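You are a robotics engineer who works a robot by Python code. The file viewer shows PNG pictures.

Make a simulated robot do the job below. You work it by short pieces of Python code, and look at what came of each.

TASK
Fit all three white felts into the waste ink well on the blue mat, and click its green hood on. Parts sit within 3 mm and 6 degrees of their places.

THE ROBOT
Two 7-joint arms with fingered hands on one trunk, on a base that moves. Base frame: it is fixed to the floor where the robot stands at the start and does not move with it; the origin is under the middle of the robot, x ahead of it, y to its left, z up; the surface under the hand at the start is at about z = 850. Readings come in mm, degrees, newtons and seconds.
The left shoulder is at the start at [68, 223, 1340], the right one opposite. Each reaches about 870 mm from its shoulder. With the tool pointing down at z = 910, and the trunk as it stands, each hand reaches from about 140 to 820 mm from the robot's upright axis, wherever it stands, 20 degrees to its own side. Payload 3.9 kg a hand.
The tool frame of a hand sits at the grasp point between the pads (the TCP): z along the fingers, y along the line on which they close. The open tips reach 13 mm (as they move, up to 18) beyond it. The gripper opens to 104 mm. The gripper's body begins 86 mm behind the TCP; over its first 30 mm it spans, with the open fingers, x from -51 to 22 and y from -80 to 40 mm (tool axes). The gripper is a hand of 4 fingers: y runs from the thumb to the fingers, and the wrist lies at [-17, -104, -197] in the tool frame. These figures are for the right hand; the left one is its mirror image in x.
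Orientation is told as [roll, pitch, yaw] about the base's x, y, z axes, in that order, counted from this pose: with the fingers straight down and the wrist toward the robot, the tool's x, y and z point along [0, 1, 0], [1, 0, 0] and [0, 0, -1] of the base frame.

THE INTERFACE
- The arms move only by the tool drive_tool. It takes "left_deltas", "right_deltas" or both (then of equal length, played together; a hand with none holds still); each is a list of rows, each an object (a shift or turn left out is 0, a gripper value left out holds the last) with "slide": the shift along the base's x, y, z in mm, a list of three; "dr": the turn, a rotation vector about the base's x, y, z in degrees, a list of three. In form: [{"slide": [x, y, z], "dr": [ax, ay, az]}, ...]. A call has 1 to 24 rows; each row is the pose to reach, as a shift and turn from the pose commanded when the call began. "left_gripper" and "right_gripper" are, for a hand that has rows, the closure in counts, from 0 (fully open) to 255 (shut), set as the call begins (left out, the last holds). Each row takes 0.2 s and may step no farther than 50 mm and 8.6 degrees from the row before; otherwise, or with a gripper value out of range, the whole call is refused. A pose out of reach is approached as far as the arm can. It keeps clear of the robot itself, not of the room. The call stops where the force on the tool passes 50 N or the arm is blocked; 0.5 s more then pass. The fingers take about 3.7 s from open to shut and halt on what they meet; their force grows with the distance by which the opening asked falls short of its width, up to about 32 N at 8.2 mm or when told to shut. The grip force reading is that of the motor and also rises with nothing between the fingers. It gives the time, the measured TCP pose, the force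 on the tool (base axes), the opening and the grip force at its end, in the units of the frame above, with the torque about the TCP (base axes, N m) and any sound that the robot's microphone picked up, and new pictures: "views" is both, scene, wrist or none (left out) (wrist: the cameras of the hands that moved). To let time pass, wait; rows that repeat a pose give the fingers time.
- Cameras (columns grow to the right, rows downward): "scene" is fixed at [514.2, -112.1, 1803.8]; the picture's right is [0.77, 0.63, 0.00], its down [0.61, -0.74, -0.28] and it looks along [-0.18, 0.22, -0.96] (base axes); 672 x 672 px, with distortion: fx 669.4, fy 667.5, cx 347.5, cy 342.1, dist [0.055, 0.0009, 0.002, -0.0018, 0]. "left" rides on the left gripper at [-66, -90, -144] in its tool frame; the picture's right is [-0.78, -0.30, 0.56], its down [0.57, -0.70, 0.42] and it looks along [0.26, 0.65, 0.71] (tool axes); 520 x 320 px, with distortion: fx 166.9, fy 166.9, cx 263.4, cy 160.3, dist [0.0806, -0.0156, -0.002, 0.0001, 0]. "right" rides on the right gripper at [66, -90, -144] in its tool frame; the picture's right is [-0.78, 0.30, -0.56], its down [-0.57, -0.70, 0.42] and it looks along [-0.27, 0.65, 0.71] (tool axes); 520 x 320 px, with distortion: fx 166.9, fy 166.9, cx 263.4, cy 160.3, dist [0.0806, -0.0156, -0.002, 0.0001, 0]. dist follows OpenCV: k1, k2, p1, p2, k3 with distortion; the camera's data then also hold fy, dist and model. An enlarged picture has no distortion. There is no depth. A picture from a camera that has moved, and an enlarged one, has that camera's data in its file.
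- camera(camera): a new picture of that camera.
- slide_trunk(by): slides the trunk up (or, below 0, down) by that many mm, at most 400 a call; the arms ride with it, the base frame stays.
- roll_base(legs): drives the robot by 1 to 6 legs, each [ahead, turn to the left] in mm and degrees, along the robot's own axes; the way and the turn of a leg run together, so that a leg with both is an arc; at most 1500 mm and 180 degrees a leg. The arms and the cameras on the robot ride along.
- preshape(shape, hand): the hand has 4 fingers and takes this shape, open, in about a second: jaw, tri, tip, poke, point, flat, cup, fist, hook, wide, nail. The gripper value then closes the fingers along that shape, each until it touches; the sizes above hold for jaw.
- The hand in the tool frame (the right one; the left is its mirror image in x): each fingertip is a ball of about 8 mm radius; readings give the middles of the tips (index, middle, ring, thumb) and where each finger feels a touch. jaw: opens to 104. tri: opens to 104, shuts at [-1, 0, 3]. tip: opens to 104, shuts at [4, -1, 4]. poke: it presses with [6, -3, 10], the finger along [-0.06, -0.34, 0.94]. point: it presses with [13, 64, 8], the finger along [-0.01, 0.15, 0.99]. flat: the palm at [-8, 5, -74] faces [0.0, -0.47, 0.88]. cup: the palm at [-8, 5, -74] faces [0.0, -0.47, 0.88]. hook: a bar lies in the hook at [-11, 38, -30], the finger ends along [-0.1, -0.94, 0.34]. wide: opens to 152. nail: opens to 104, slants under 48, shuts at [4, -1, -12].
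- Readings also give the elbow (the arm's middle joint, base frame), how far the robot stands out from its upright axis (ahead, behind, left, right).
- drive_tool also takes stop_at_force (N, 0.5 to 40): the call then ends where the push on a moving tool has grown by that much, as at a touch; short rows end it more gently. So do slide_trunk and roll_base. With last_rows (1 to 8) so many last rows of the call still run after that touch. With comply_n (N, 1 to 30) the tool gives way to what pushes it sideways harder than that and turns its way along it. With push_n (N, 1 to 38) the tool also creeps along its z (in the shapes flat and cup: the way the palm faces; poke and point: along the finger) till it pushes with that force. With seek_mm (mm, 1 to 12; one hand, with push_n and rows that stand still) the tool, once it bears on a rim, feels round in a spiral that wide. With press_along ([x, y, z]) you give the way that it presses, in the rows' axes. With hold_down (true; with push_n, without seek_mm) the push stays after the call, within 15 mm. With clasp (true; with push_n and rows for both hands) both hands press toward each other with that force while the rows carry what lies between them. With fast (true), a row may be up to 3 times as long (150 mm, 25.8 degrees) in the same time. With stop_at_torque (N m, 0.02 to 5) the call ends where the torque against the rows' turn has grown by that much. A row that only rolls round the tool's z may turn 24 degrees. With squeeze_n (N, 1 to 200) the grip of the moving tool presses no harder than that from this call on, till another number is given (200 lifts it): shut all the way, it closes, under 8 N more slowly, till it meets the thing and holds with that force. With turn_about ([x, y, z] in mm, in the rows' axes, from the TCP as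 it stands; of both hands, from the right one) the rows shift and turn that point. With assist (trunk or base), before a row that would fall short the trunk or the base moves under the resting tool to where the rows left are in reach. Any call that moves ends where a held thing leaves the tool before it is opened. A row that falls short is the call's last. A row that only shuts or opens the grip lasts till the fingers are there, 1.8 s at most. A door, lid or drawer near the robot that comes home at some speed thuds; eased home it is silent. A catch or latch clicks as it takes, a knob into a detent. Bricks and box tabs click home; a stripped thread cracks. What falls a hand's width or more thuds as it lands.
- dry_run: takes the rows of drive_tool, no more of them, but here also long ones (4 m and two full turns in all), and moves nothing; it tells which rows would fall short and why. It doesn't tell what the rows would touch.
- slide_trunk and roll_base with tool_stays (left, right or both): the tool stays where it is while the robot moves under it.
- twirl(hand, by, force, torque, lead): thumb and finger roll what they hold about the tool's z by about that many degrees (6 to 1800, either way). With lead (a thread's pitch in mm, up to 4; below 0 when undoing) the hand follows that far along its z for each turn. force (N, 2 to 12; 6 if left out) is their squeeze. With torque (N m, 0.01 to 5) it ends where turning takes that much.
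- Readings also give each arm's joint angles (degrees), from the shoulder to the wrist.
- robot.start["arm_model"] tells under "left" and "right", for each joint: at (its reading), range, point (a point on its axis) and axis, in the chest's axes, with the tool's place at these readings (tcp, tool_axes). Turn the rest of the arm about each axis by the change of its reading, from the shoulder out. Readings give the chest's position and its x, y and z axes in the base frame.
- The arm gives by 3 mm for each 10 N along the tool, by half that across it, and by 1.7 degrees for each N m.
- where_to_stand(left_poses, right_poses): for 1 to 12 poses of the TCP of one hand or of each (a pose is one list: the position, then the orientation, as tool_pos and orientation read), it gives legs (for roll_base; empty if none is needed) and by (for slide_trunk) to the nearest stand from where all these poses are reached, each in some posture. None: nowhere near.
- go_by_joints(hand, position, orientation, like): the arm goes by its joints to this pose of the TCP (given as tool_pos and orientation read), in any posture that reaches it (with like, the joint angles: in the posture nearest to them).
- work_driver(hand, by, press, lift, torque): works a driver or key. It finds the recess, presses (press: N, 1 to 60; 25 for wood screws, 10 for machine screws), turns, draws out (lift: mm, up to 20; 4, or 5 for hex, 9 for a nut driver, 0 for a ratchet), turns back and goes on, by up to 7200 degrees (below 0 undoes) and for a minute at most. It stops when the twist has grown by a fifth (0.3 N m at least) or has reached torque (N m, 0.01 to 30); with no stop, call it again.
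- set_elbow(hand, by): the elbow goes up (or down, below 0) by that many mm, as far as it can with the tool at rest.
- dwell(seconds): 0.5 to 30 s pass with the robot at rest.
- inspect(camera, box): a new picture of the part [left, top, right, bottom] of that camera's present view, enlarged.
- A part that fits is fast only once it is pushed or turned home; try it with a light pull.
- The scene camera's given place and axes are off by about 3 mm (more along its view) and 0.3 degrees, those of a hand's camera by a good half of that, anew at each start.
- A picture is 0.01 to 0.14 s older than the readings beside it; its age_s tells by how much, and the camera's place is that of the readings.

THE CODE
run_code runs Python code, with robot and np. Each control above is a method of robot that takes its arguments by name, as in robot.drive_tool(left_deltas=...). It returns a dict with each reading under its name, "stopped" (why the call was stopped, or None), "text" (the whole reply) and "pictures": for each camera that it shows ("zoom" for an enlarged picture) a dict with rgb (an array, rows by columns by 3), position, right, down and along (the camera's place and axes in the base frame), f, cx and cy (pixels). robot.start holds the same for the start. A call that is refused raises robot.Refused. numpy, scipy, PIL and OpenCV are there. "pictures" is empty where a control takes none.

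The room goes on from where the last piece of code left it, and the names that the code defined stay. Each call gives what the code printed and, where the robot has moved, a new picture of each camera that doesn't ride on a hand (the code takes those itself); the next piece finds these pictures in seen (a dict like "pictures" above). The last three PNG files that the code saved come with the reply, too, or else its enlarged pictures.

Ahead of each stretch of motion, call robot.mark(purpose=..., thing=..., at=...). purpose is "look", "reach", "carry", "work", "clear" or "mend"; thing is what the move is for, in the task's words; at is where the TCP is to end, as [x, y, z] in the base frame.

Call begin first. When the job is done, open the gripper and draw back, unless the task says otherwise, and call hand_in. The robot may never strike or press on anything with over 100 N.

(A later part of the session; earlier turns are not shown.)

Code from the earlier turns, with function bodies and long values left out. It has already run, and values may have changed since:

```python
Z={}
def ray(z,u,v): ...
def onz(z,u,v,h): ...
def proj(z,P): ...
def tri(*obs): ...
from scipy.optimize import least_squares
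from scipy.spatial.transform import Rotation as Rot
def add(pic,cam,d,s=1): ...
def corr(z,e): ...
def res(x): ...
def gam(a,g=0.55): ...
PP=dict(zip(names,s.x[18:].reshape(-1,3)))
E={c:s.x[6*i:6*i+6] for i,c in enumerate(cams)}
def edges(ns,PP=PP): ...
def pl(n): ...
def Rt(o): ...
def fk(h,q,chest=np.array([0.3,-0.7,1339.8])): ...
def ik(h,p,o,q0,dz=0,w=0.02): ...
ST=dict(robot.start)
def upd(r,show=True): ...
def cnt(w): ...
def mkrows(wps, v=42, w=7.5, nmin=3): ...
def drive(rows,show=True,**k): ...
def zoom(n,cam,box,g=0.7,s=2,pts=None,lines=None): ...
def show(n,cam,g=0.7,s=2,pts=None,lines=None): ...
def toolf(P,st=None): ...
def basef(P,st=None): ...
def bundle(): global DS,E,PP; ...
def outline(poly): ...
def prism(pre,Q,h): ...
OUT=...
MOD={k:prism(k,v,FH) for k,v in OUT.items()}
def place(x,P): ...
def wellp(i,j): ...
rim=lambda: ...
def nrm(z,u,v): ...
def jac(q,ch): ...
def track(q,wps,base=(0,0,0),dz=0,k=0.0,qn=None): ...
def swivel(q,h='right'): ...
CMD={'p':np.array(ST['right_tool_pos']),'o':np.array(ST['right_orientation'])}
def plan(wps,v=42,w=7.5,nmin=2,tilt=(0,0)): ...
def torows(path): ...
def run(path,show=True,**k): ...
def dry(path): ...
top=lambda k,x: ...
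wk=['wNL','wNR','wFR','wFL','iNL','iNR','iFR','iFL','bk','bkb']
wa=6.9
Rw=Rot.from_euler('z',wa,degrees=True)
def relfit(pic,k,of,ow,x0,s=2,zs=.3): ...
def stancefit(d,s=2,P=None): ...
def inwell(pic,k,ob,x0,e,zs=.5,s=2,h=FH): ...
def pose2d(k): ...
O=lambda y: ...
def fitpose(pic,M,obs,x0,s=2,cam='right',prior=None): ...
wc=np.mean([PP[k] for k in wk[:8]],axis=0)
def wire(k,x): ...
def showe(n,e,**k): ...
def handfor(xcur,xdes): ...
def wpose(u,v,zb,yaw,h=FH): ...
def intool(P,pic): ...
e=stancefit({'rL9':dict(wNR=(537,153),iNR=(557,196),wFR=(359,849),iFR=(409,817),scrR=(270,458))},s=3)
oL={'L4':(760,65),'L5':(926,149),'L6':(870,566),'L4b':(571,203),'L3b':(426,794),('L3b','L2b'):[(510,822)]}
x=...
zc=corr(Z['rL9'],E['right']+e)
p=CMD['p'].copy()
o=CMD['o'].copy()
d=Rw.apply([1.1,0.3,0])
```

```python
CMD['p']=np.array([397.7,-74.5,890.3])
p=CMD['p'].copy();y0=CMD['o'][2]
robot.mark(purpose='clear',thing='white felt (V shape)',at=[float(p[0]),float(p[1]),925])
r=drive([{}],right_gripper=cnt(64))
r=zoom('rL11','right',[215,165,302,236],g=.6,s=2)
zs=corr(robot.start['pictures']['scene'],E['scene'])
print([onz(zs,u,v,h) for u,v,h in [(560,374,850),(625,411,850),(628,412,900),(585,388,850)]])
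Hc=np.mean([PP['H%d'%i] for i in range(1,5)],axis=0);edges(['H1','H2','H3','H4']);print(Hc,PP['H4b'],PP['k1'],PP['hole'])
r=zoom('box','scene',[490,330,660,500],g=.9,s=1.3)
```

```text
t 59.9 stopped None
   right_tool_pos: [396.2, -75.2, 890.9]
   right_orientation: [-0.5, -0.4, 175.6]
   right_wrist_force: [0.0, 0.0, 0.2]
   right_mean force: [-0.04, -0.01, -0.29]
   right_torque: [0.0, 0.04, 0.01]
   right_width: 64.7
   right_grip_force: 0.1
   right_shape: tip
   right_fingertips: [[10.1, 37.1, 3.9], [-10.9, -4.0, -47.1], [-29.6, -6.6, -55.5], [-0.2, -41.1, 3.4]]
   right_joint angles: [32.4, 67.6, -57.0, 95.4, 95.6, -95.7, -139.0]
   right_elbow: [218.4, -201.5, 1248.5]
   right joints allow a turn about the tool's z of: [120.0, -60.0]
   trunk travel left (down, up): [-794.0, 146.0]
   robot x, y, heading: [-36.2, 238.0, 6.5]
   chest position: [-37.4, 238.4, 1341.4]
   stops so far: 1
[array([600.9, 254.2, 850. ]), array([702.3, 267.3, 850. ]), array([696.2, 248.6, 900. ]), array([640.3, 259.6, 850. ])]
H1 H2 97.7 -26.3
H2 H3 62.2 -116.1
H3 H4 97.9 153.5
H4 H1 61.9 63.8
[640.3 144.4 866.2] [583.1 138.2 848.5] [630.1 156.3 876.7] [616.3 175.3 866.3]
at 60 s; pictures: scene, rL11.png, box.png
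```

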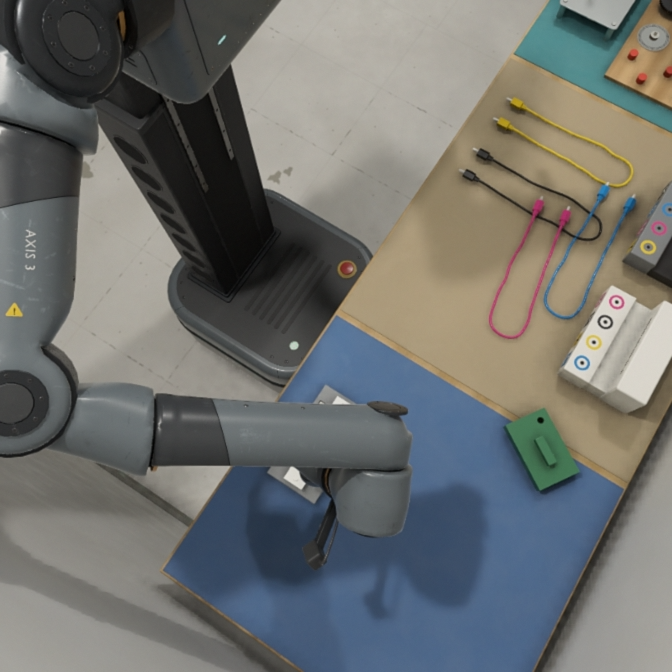

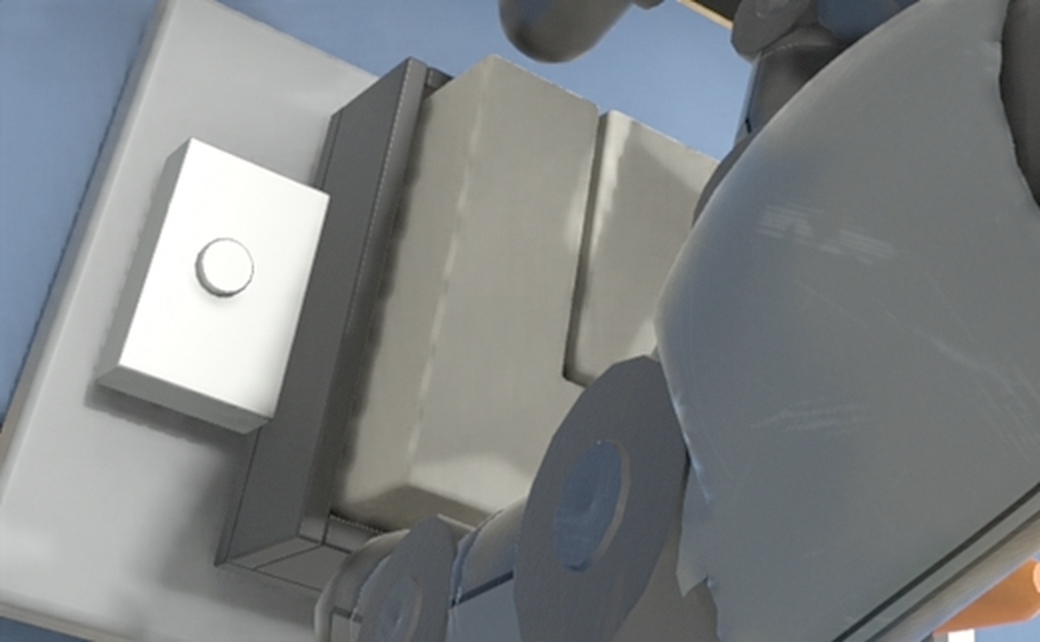

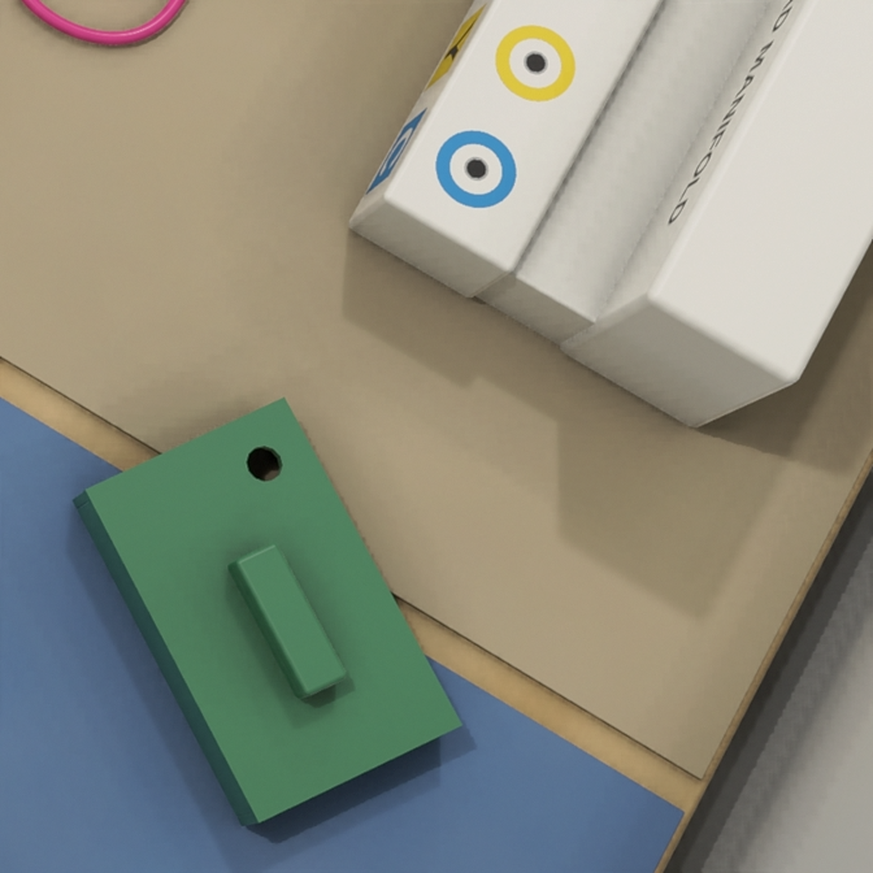

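```python
yaw=63.7
tcp=Hc-Rt([0,0,yaw])@np.array([0,-1,0]);tcp[2]=861.5;print(tcp)
pa=plan([[p[0],p[1],912,y0],[p[0]+22,p[1]+6,942,y0-12],[590,95,945,85],[tcp[0],tcp[1],912,yaw]]);dry(pa)
dry([(np.array(a[:3]),O(a[3])) for a in ([420,-70,942,165],[590,95,945,85],[*tcp,yaw],[620,130,930,58],[396,-45,930,6.9],[396,-45,886,6.9])])
robot.mark(purpose='reach',thing='green hood',at=[float(x) for x in tcp])
r=run(pa,right_gripper=0)
r=upd(robot.preshape(shape='tri',hand='right'))
r=zoom('rH2','right',[165,140,305,250],g=.7,pts=[PP[k] for k in ('H1','H2','H3','H4','H4b','k1','k2','k3','k4','hole')])
r=zoom('wS3','scene',[275,390,375,490],g=.7,s=1.5,lines=rim())
```

```text
[640.7 145.3 861.5]
20 every row is in reach
6 every row is in reach
t 64.4 stopped None
   right_tool_pos: [641.2, 146.2, 913.1]
   right_orientation: [0.2, 0.5, 63.7]
   right_wrist_force: [0.5, -0.4, -0.5]
   right_torque: [0.01, -0.01, 0.04]
   right_width: 96.7
   right_grip_force: 0.1
   right_shape: tip
   right_fingertips: [[11.7, 58.2, 2.5], [-11.7, -3.4, -46.7], [-30.5, -7.4, -53.7], [-0.6, -60.5, 1.8]]
   right_joint angles: [47.7, 42.2, -55.7, 69.7, 85.7, -46.4, -35.1]
   right_elbow: [304.9, -91.3, 1213.2]
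   right joints allow a turn about the tool's z of: [150.0, -30.0]
   trunk travel left (down, up): [-794.0, 146.0]
   robot x, y, heading: [-36.2, 238.0, 6.5]
   chest position: [-37.4, 238.5, 1341.4]
   stops so far: 1
CMD [640.7 145.3 912. ] [ 0.   0.  63.7]
t 65.5 stopped None
   right_tool_pos: [641.2, 146.5, 913.4]
   right_orientation: [0.1, 0.5, 63.7]
   right_wrist_force: [-0.6, -0.4, -0.9]
   right_torque: [0.0, 0.0, -0.01]
   right_width: 93.9
   right_grip_force: 0.0
   right_shape: tri
   right_fingertips: [[11.7, 58.2, 2.5], [-11.4, 55.7, 4.3], [-30.5, -7.4, -53.7], [-0.6, -60.5, 1.8]]
   right_joint angles: [47.7, 42.3, -55.7, 69.8, 85.7, -46.3, -35.1]
   right_elbow: [304.9, -91.3, 1213.2]
   trunk travel left (down, up): [-794.0, 146.0]
   robot x, y, heading: [-36.2, 238.0, 6.5]
   chest position: [-37.3, 238.5, 1341.4]
   stops so far: 1
at 66 s; pictures: scene, rH2.png, wS3.png
```

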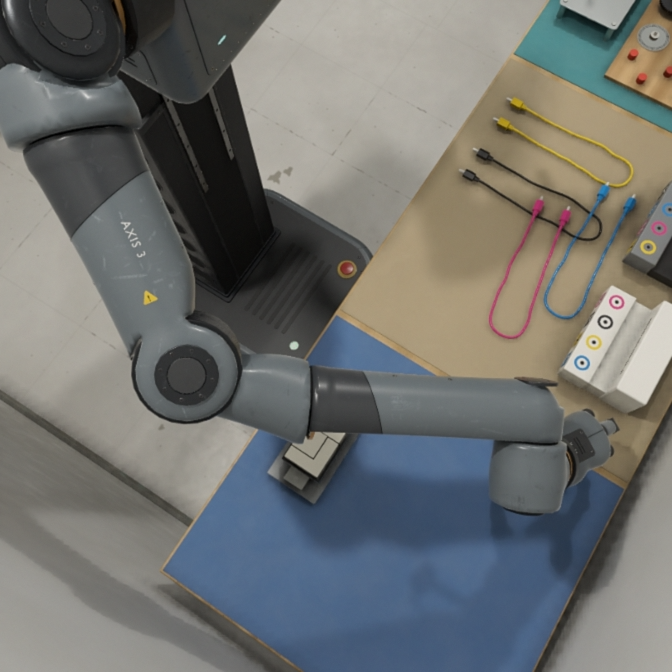

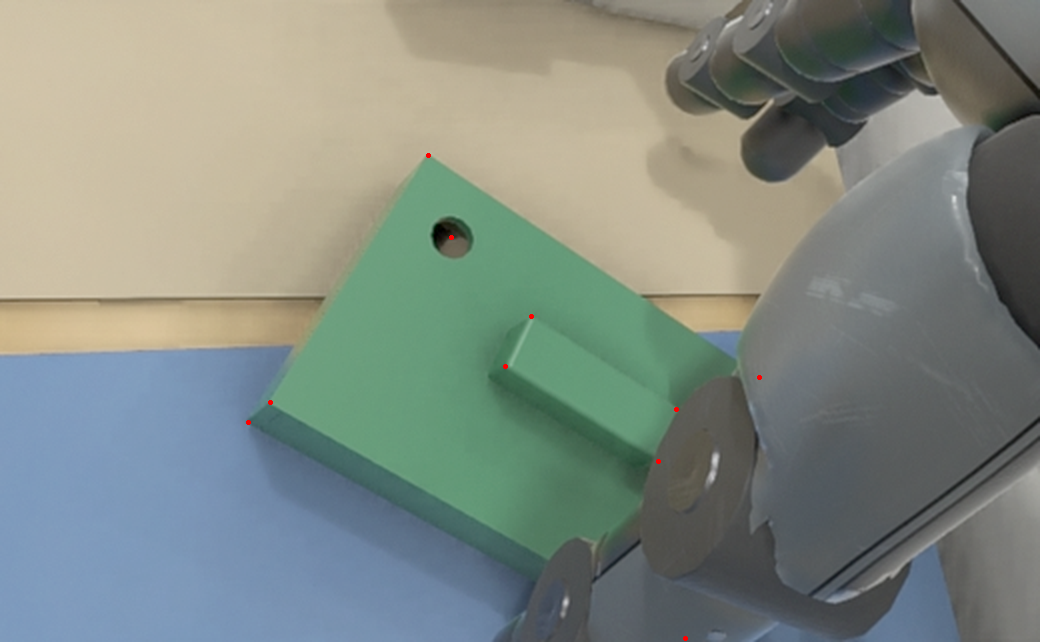

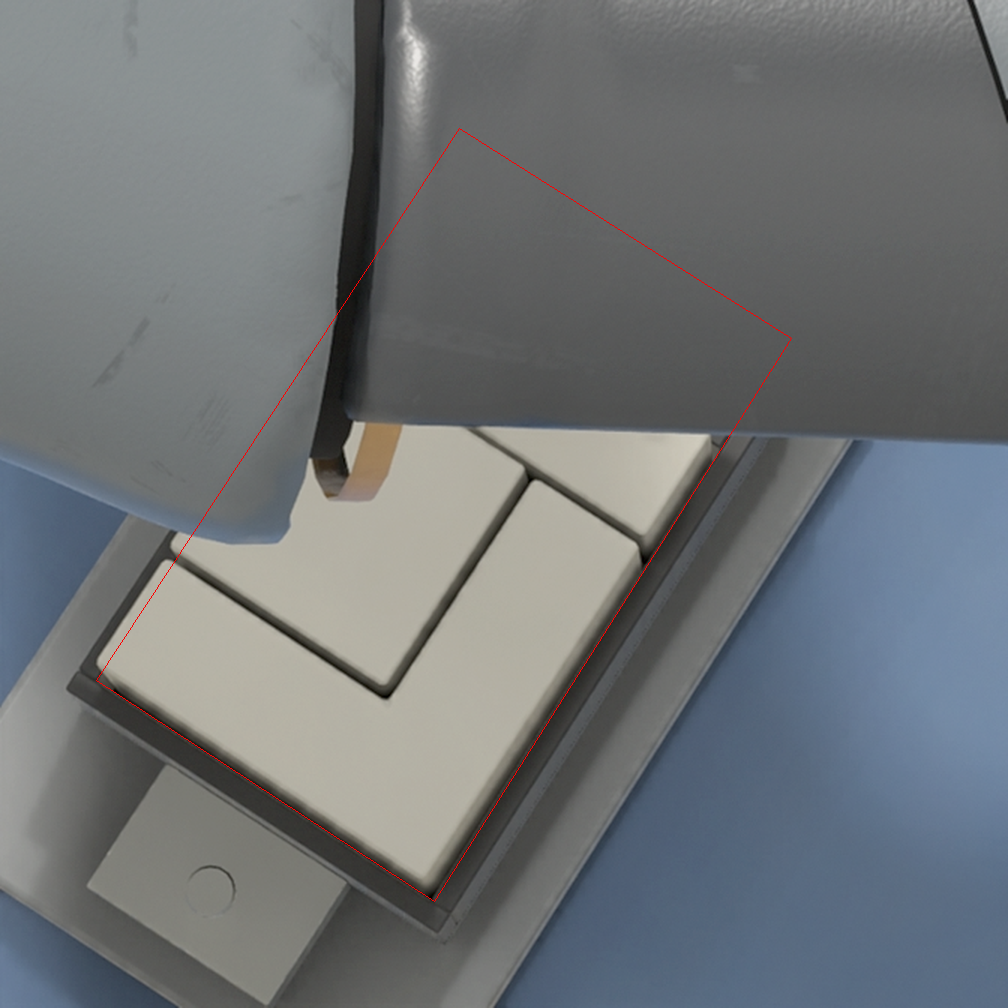

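```python
r=run(plan([[tcp[0]-.3,tcp[1]-.5,861.3,yaw]],v=16,tilt=(0,-.3)),right_gripper=cnt(80))
r=drive([{}],right_gripper=255,squeeze_n=12)
r=zoom('rH3','right',[165,140,305,250],g=.7,pts=[PP[k] for k in ('H1','H2','H3','H4','H4b','k1','k2','k3','k4','hole')])
```

```text
t 69.5 stopped None
   right_tool_pos: [639.7, 144.7, 862.2]
   right_orientation: [0.0, 0.0, 63.7]
   right_wrist_force: [0.1, 0.3, 0.6]
   right_torque: [0.02, -0.01, 0.04]
   right_width: 80.0
   right_grip_force: 0.1
   right_shape: tri
   right_fingertips: [[10.7, 47.8, 4.4], [-10.8, 50.3, 4.3], [-30.5, -7.4, -53.7], [-0.5, -48.3, 3.3]]
   right_touch: [-, [-9.8, 51.1, 13.1], -, -]
   right_joint angles: [46.1, 36.1, -55.2, 59.8, 87.2, -43.4, -43.2]
   right_elbow: [301.1, -69.2, 1192.8]
   right joints allow a turn about the tool's z of: [140.0, -20.0]
   trunk travel left (down, up): [-794.0, 146.0]
   robot x, y, heading: [-36.2, 238.0, 6.5]
   chest position: [-37.5, 238.5, 1341.4]
   stops so far: 1
CMD [640.4 144.8 861.3] [ 0.  -0.3 63.7]
t 71.2 stopped None
   right_tool_pos: [639.7, 144.4, 862.3]
   right_orientation: [0.0, 0.0, 63.7]
   right_wrist_force: [0.1, -0.3, 0.6]
   right_mean force: [-0.23, -0.05, 0.65]
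   right_torque: [0.03, 0.02, -0.02]
   right_width: 57.4
   right_grip_force: 12.0
   right_shape: tri
   right_fingertips: [[10.1, 35.7, 4.3], [-10.8, 36.1, 3.8], [-31.0, -6.8, -59.4], [0.6, -36.8, 2.6]]
   right_touch: [[11.4, 32.6, 5.2], [-11.1, 31.1, 3.6], -, [0.1, -31.8, 2.5]]
   right_joint angles: [46.1, 36.2, -55.2, 59.9, 87.2, -43.4, -43.1]
   right_elbow: [301.7, -66.0, 1191.5]
   right joints allow a turn about the tool's z of: [140.0, -20.0]
   trunk travel left (down, up): [-794.0, 146.0]
   robot x, y, heading: [-36.2, 238.0, 6.5]
   chest position: [-37.4, 238.5, 1341.4]
   stops so far: 1
at 71 s; pictures: scene, rH3.png
```

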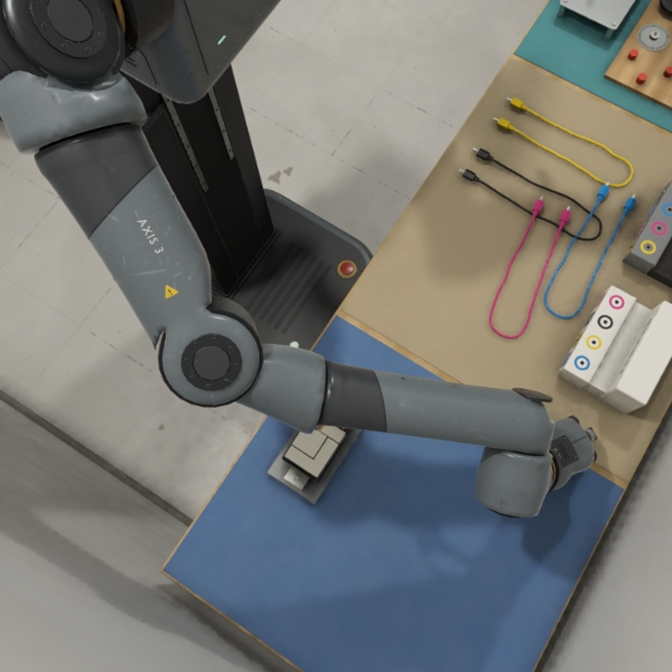

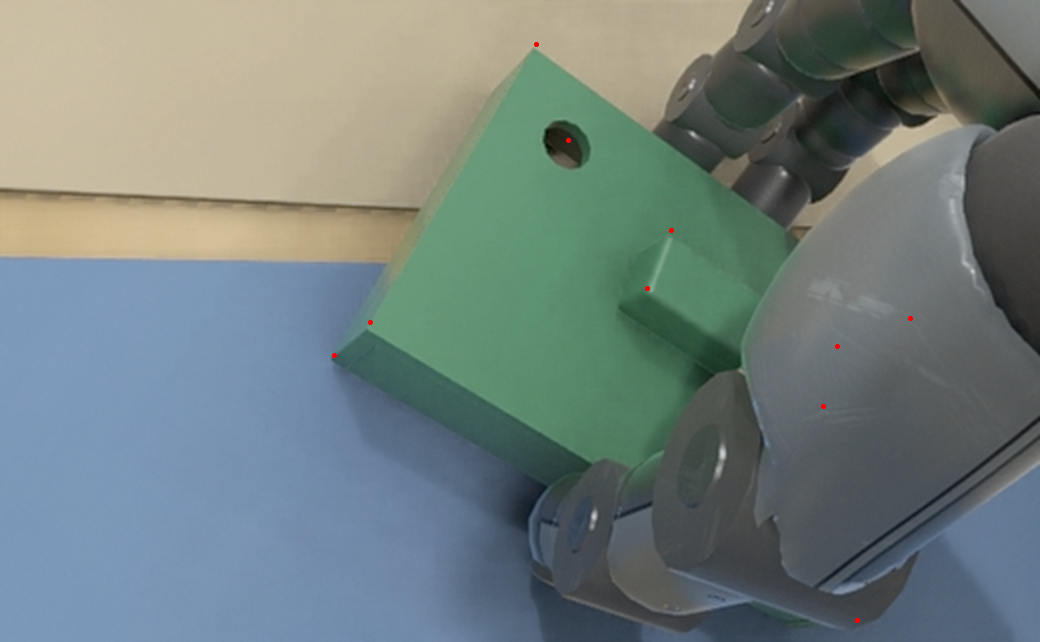

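```python
xH0=np.r_[Hc,0,0,63.7];Rh=Rot.from_euler('z',63.7,degrees=True)
HH=17.6
OUT['H']=np.array([[31,48.9],[31,-48.9],[-31,-48.9],[-31,48.9]]);MOD['H']=prism('H',OUT['H'],HH)
for k in ('hole','k1','k2','k3','k4'):MOD['H'][k]=Rh.inv().apply(PP[k]-Hc)
print(MOD['H'])
x=fitpose('rH3',MOD['H'],{'H1':(533,49),'H4':(366,328),'H4b':(330,360),'hole':(566,145),('H1','H2'):[(797,239)],('H4','H3'):[(592,463)],('H4b','H3b'):[(547,486)]},xH0,prior=[50,50,.7,.5,.5,50]);print(intool(x[:3],'rH3'))
pt,ot=handfor(np.r_[x[:3],0,0,x[5]],wpose(0,0,33,0,HH));print(pt,ot)
robot.mark(purpose='carry',thing='green hood',at=[float(pt[0]),float(pt[1]),892])
p=CMD['p'].copy();y0=CMD['o'][2];yaw=ot[2]
pa=plan([[p[0]-1,p[1]-1,880,y0],[605,117,928,y0-8],[435,-14,940,yaw+7],[*pt,yaw]],v=36);dry(pa)
r=run(pa)
r=zoom('rH4','right',[165,135,305,255],g=.6,pts=[PP[k] for k in wk])
```

```text
{'H1': array([31. , 48.9,  0. ]), 'H1b': array([ 31. ,  48.9, -17.6]), 'H2': array([ 31. , -48.9,   0. ]), 'H2b': array([ 31. , -48.9, -17.6]), 'H3': array([-31. , -48.9,   0. ]), 'H3b': array([-31. , -48.9, -17.6]), 'H4': array([-31. ,  48.9,   0. ]), 'H4b': array([-31. ,  48.9, -17.6]), 'hole': array([17.1, 35.2,  0.1]), 'k1': array([ 6.1, 14.4, 10.5]), 'k2': array([  5.9, -24.2,  11. ]), 'k3': array([ -6.3, -24.3,  10.8]), 'k4': array([-6.3, 14.7, 10.7])}
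fit [639.9 143.9 866.1  -0.3   0.2  63.8] rms px 0.21 sd [0.2 0.2 0.5 0.4 0.3 0.2]
[-2.4 -0.2 -3.9]
[396.9 -44.7 924.6] [ 0.  -0.3  6.8]
12 every row is in reach
t 74.0 stopped None
   right_tool_pos: [396.1, -46.4, 926.6]
   right_orientation: [0.2, -0.1, 6.8]
   right_wrist_force: [-0.4, -0.2, 0.0]
   right_torque: [0.0, 0.0, 0.04]
   right_width: 55.6
   right_grip_force: 12.0
   right_shape: tri
   right_fingertips: [[10.1, 35.7, 4.3], [-10.8, 36.1, 3.8], [-30.1, -4.8, -62.9], [-0.1, -37.2, 3.6]]
   right_touch: [[9.9, 29.8, 3.9], [-11.2, 30.7, 4.0], -, [0.2, -32.4, 2.6]]
   right_joint angles: [-26.6, 78.4, -23.9, 128.3, 7.5, -37.9, 68.8]
   right_elbow: [38.6, -257.8, 1277.6]
   right joints allow a turn about the tool's z of: [90.0, -30.0]
   trunk travel left (down, up): [-794.0, 146.0]
   robot x, y, heading: [-36.2, 238.0, 6.5]
   chest position: [-37.5, 238.5, 1339.6]
   stops so far: 1
CMD [396.9 -44.7 924.6] [0.  0.  6.8]
at 74 s; pictures: scene, rH4.png
```

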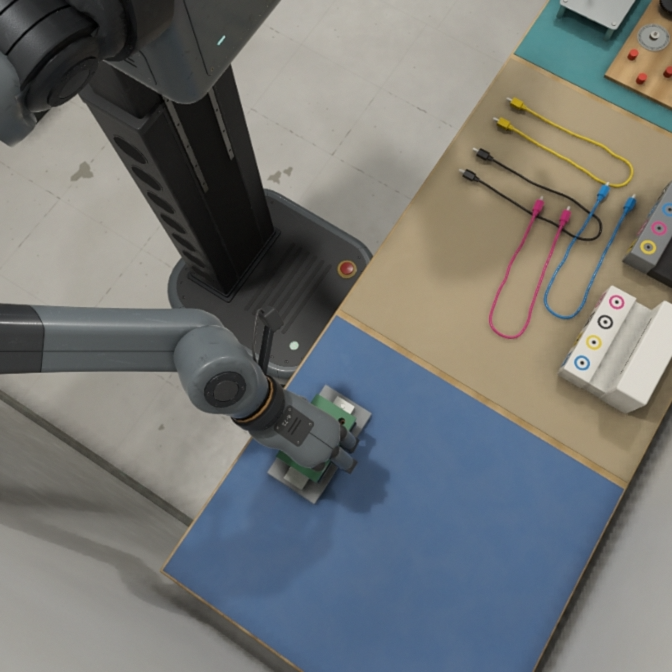

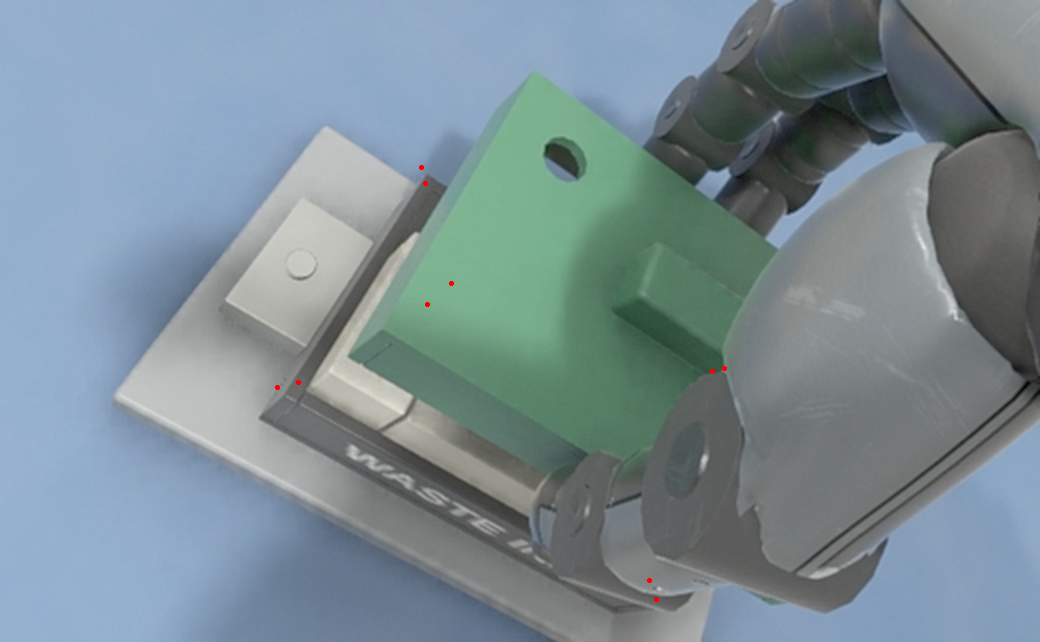

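```python
r=zoom('rH5','right',[180,142,275,225],g=.6,s=3)
r=zoom('sH1','scene',[268,385,372,495],g=.7,s=2)
```

```text
at 74 s; pictures: rH5.png, sH1.png
```

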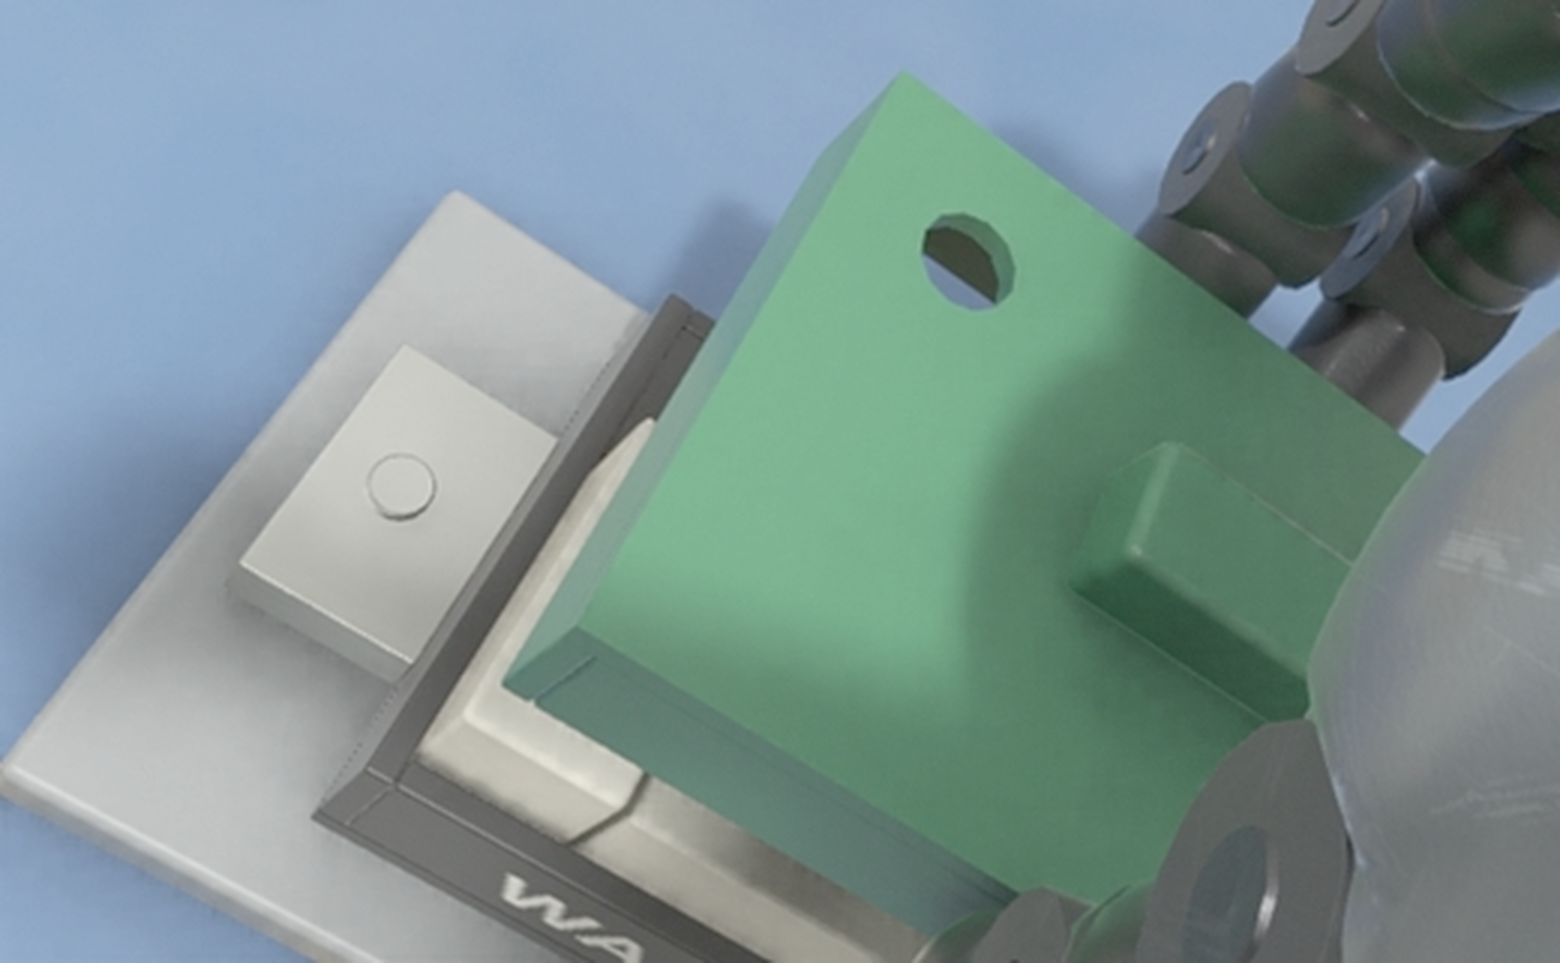

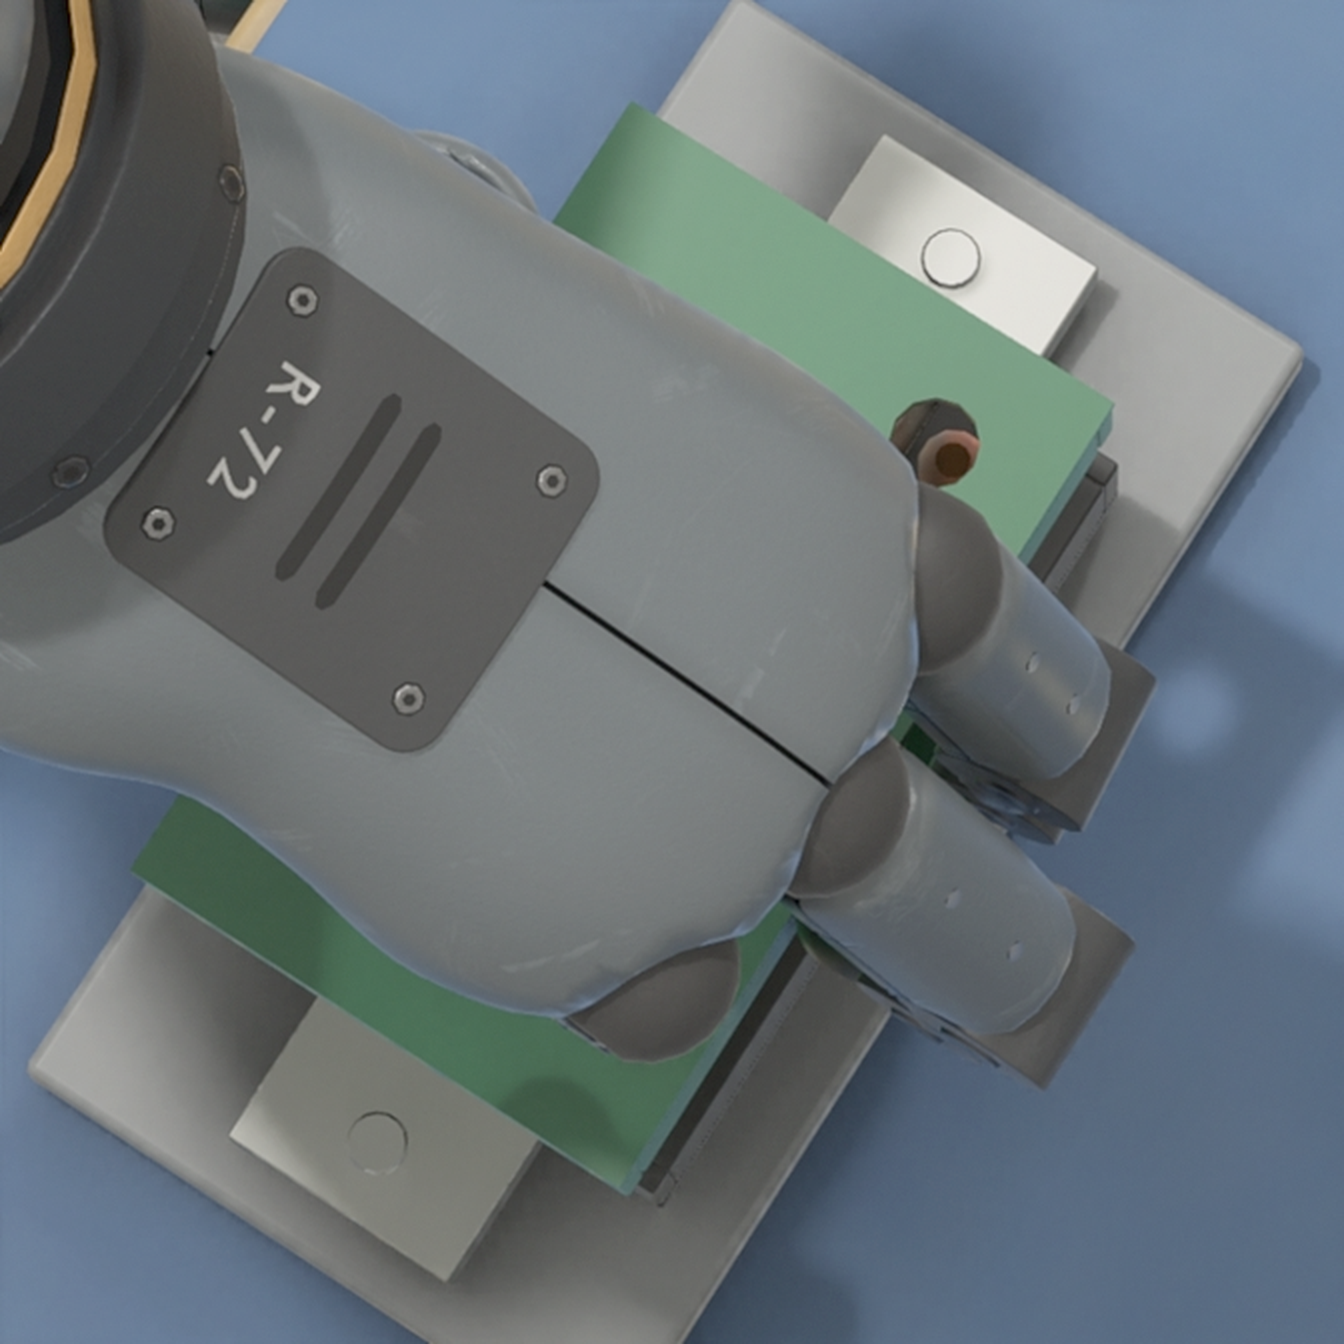

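```python
def fitmulti(M,views,x0):
    def f(x):
        r=[]
        for zc,s,obs in views:
            sc=0.2*zc['f']/((x[:3]-zc['position'])@zc['along'])
            for k,uv in obs.items():
                U=(np.array(uv)+.5)/s-.5
                if isinstance(k,str):r+=list((proj(zc,place(x,[M[k]]))[0]-U)/sc)
                else:
                    a,b=proj(zc,place(x,[M[k[0]],M[k[1]]]));n=np.array([a[1]-b[1],b[0]-a[0]]);n/=np.linalg.norm(n);r+=list((U-a)@n/sc)
        return np.array(r)
    r=least_squares(f,np.array(x0,float));x=r.x
    with np.printoptions(precision=2):
        print('fit',x,'cost',round(r.cost,1),'sd',np.sqrt(np.diag(np.linalg.inv(r.jac.T@r.jac))))
        print('bottom in well',Rw.inv().apply(place(x,[0,0,-HH])-wc),'yaw',round(x[5]-wa,2),'hole',Rw.inv().apply(place(x,M['hole'])-wc),'peg',Rw.inv().apply(PP['peg']-wc))
    return x
e=stancefit({'rH5':dict(wFL=(672,292),wNL=(365,766),scrL=(402,486),iFL=(683,328))},s=3)
zs_=corr(Z['sH1'],E['scene']);print((proj(zs_,[PP['scrL'],PP['scrR'],PP['peg'],PP['wFL']])+.5)*2-.5)
oH={'H1':(905,69),'H1b':(818,155),'H4':(577,626),'H4b':(500,684),'hole':(968,261),('H1','H2'):[(1424,455)],('H4','H3'):[(1015,891)],('H4b','H3b'):[(920,936)]}
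xH=fitmulti(MOD['H'],[(corr(Z['rH5'],E['right']+e),3,oH),(zs_,2,{'H4':(633,101),'H1':(1114,405),'H3':(131,870),'H2':(622,1183),'hole':(935,442)})],wpose(0,0,33,0,HH))
```

```text
stance [-0.85 -1.13 -0.19  0.12 -0.11  0.02] cost 3.0 res [ 0.24  0.58  0.62  0.5  -0.54 -0.94 -0.6  -0.43]
[[ 951.1  256.8]
 [ 377.5 1142.4]
 [ 954.4  460. ]
 [1117.8  464.3]]
fit [396.35 -47.84 931.65   1.23   0.49   7.11] cost 10.2 sd [0.07 0.06 0.2  0.26 0.26 0.08]
bottom in well [ 0.03 -2.62 35.26] yaw 0.21 hole [17.13 32.21 53.57] peg [17.09 34.89 27.62]
at 74 s; pictures: none, as the robot has not moved
```

```python
xc=xH.copy();xc[3:5]*=.85
pe,oe=handfor(xc,wpose(-.1,0,17,0,HH));p,o=CMD['p'].copy(),CMD['o'].copy()
r=run([(p+(pe-p)*[a,a,b],o+(oe-o)*a) for a,b in ((.4,.25),(.85,.7),(1,1))],show=False);print(ST['right_tool_pos'],ST['right_orientation'],ST['right_wrist_force'])
r=zoom('rH6','right',[180,142,275,225],g=.6,s=3)
r=zoom('sH2','scene',[268,385,372,495],g=.7,s=2)
```

```text
CMD [396.3 -41.9 906.3] [-1.  -0.4  6.6]
[396.1, -43.1, 908.7] [-0.8, -0.1, 6.9] [0.6, -0.6, -0.3]
at 75 s; pictures: scene, rH6.png, sH2.png
```

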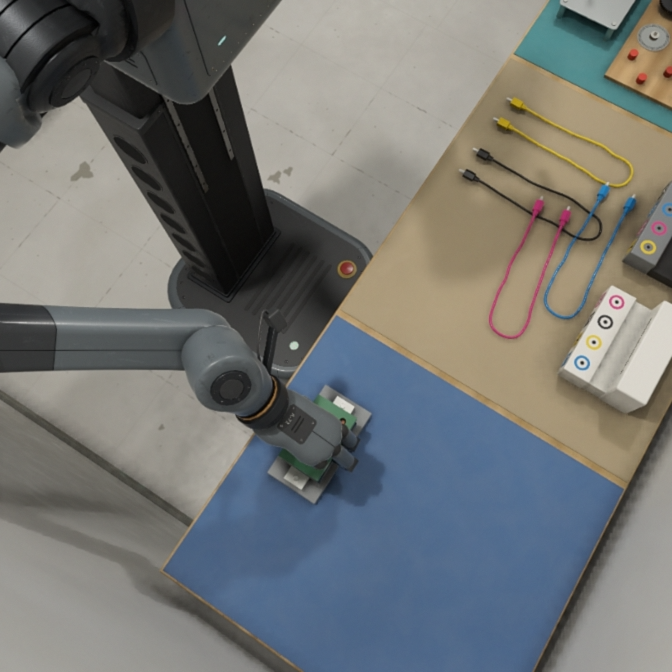

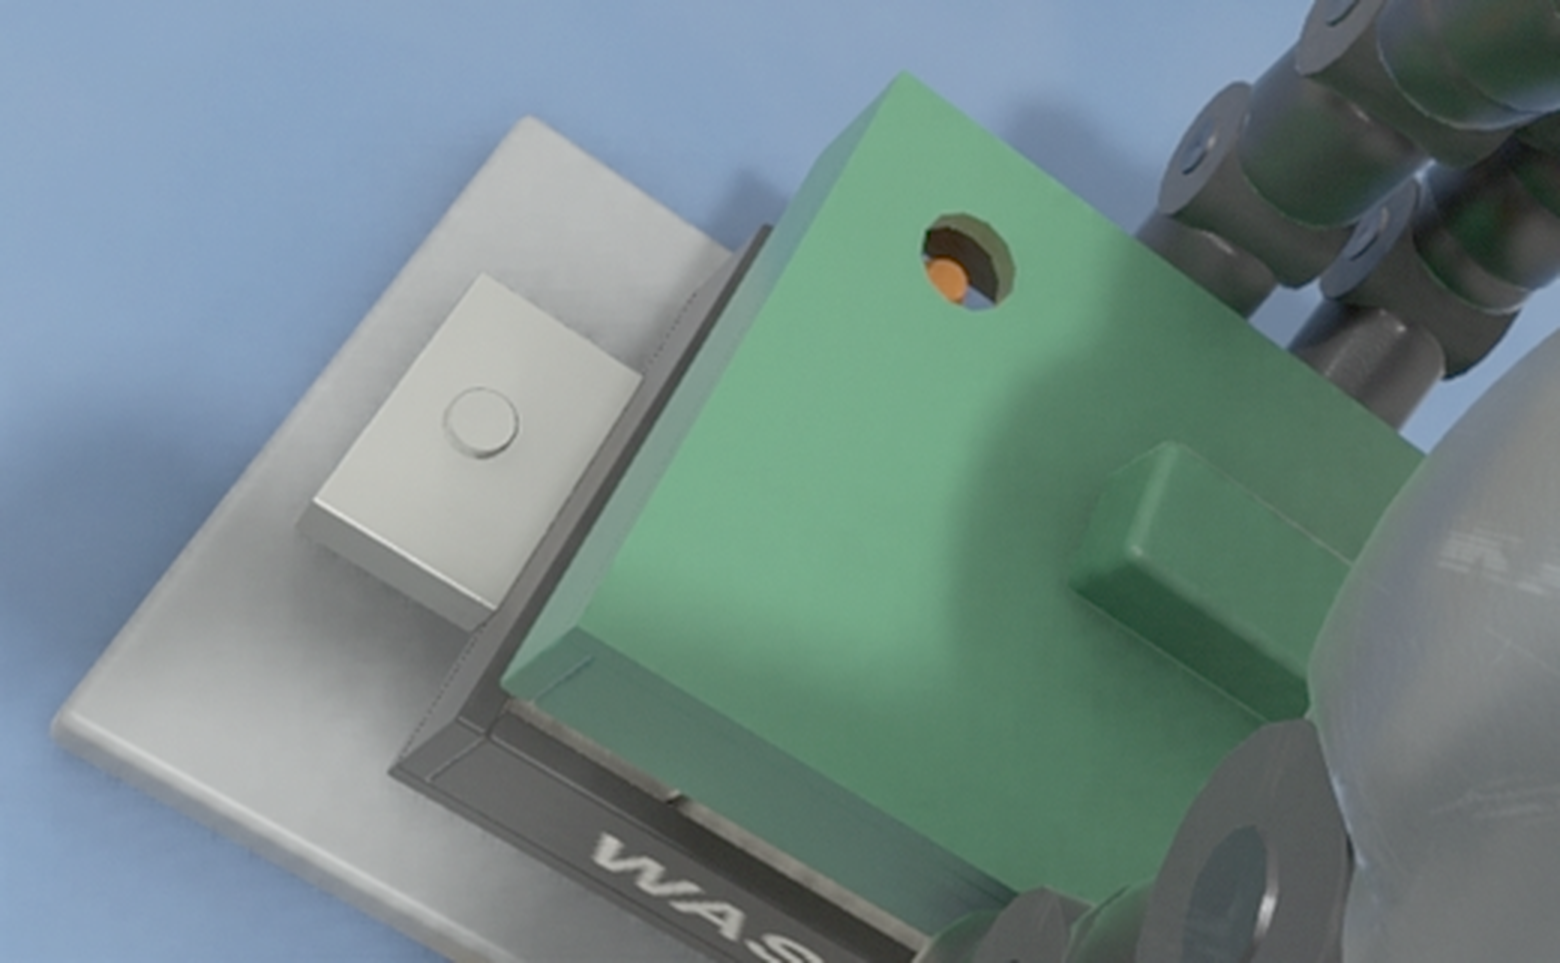

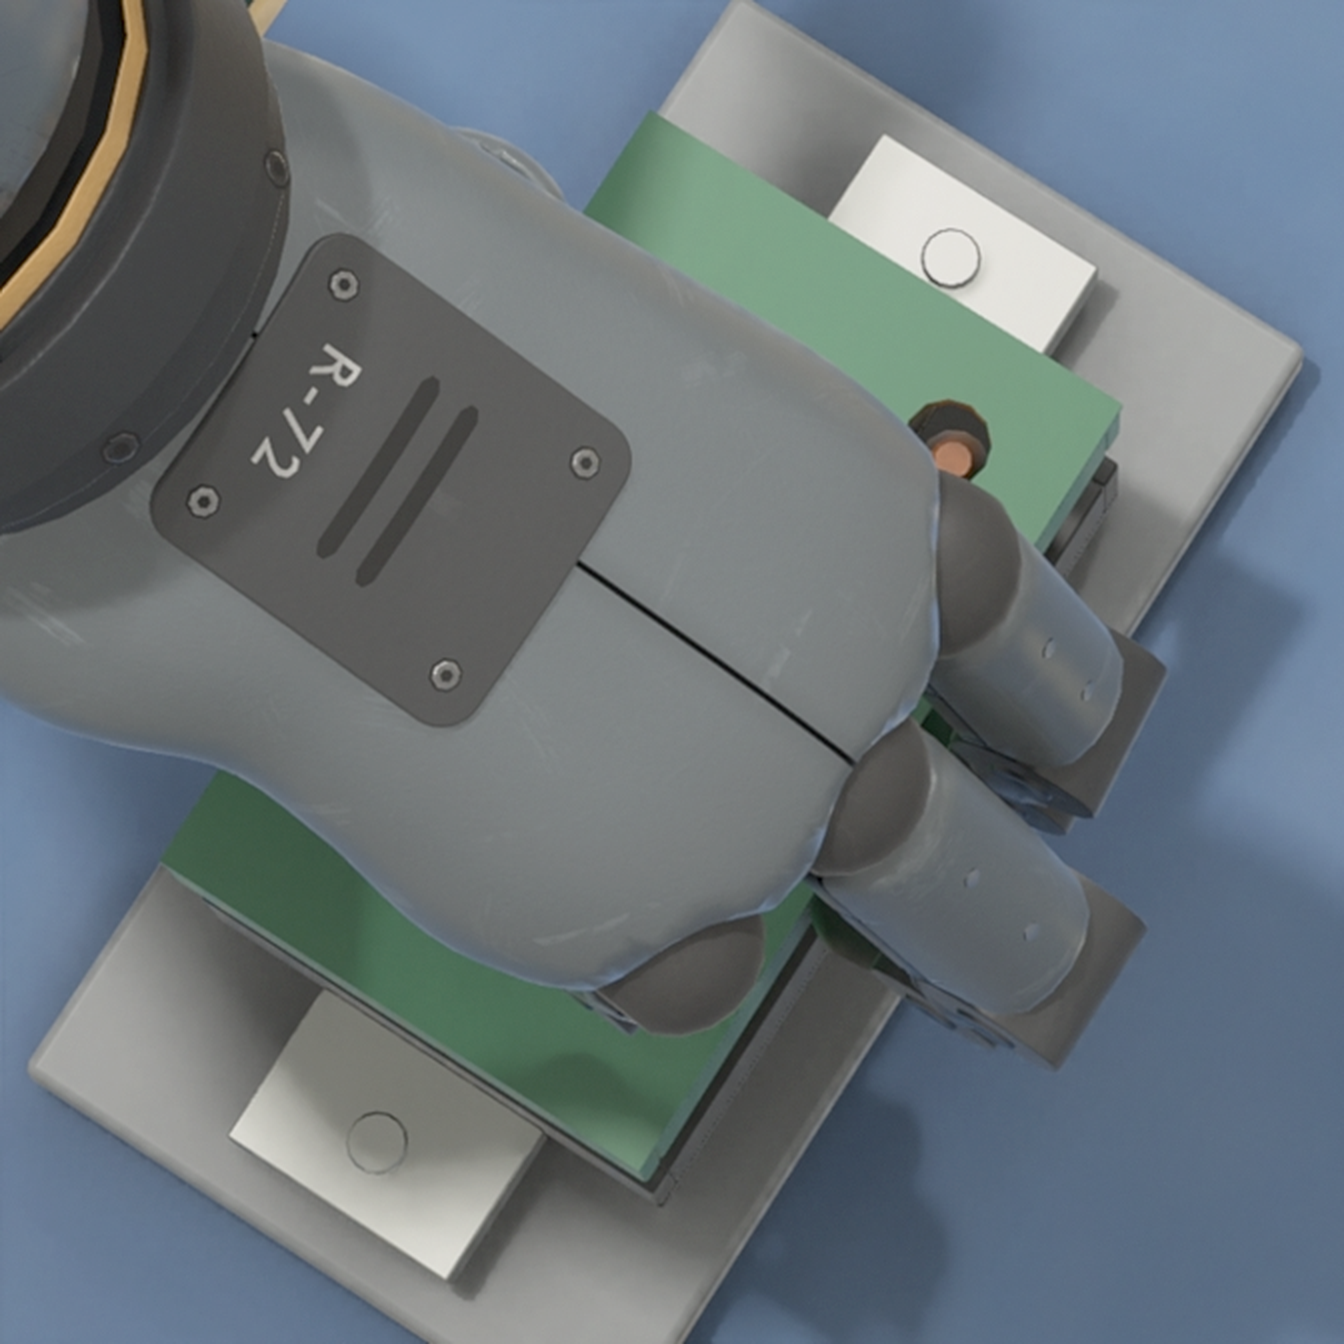

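```python
e=stancefit({'rH6':dict(wFL=(765,222),wNL=(455,716),scrL=(483,421),peg=(947,279))},s=3)
xH=fitmulti(MOD['H'],[(corr(Z['rH6'],E['right']+e),3,oH),(zs_,2,{'H4':(653,110),'H1':(1123,408),'H3':(161,864),'H2':(641,1170),'hole':(949,443)})],wpose(0,0,17,0,HH))
xc=xH.copy();xc[3:5]*=.7
pa=[handfor(xc,wpose(-.1,0,z,0,HH)) for z in (15.5,13,10,6.5,3.5,1,-1)]
print(pa[0],pa[-1])
if np.linalg.norm((pa[0][0]-CMD['p'])[:2])<1.3:
    r=run(pa,stop_at_force=4)
    r=zoom('rH7','right',[180,142,275,225],g=.6,s=2)
    r=zoom('sH3','scene',[268,385,372,495],g=.7,s=1.5)
```

```text
stance [-0.29 -0.58  0.17  0.11 -0.03 -0.02] cost 3.0 res [ 0.67 -0.34  1.06  0.73 -0.83 -0.95 -1.01  0.29]
fit [395.18 -44.89 911.85   0.32   0.63   7.18] cost 7.9 sd [0.07 0.06 0.2  0.26 0.26 0.08]
bottom in well [-0.81  0.16 15.45] yaw 0.28 hole [16.28 35.3  33.16] peg [17.09 34.89 27.62]
(array([396.9, -42. , 906.4]), array([-1.3, -0.9,  6.3])) (array([396.9, -42. , 889.9]), array([-1.3, -0.9,  6.3]))
t 77.0 stopped stopped in row 7 (right hand): the force on the tool changed by as much as was asked; the commanded pose now lies on the row's line, as far along as the tool got
   right_tool_pos: [396.1, -42.6, 894.7]
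   right_orientation: [-0.9, -0.6, 6.4]
   right_wrist_force: [0.3, -1.4, 1.0]
   right_torque: [-0.01, 0.07, 0.02]
   right_width: 56.0
   right_grip_force: 12.2
   right_shape: tri
   right_fingertips: [[10.1, 35.7, 4.3], [-10.8, 36.1, 3.8], [-30.0, -4.1, -63.3], [-0.1, -37.2, 3.6]]
   right_touch: [[9.8, 29.7, 3.3], [-10.8, 30.5, 4.3], -, [0.0, -32.8, 3.4]]
   right_joint angles: [-23.5, 70.9, -28.9, 123.2, 1.6, -38.6, 67.2]
   right_elbow: [27.9, -242.6, 1240.3]
   right joints allow a turn about the tool's z of: [120.0, -40.0]
   trunk travel left (down, up): [-793.0, 147.0]
   robot x, y, heading: [-36.2, 238.0, 6.5]
   chest position: [-36.4, 238.7, 1339.9]
   stops so far: 1
   stopped in row 7 (right hand): the force on the tool changed by as much as was asked; the commanded pose now lies on the row's line, as far along as the tool got
CMD [396.1 -42.6 894.7] [-0.9 -0.6  6.4]
at 77 s; pictures: scene, rH7.png, sH3.png
```

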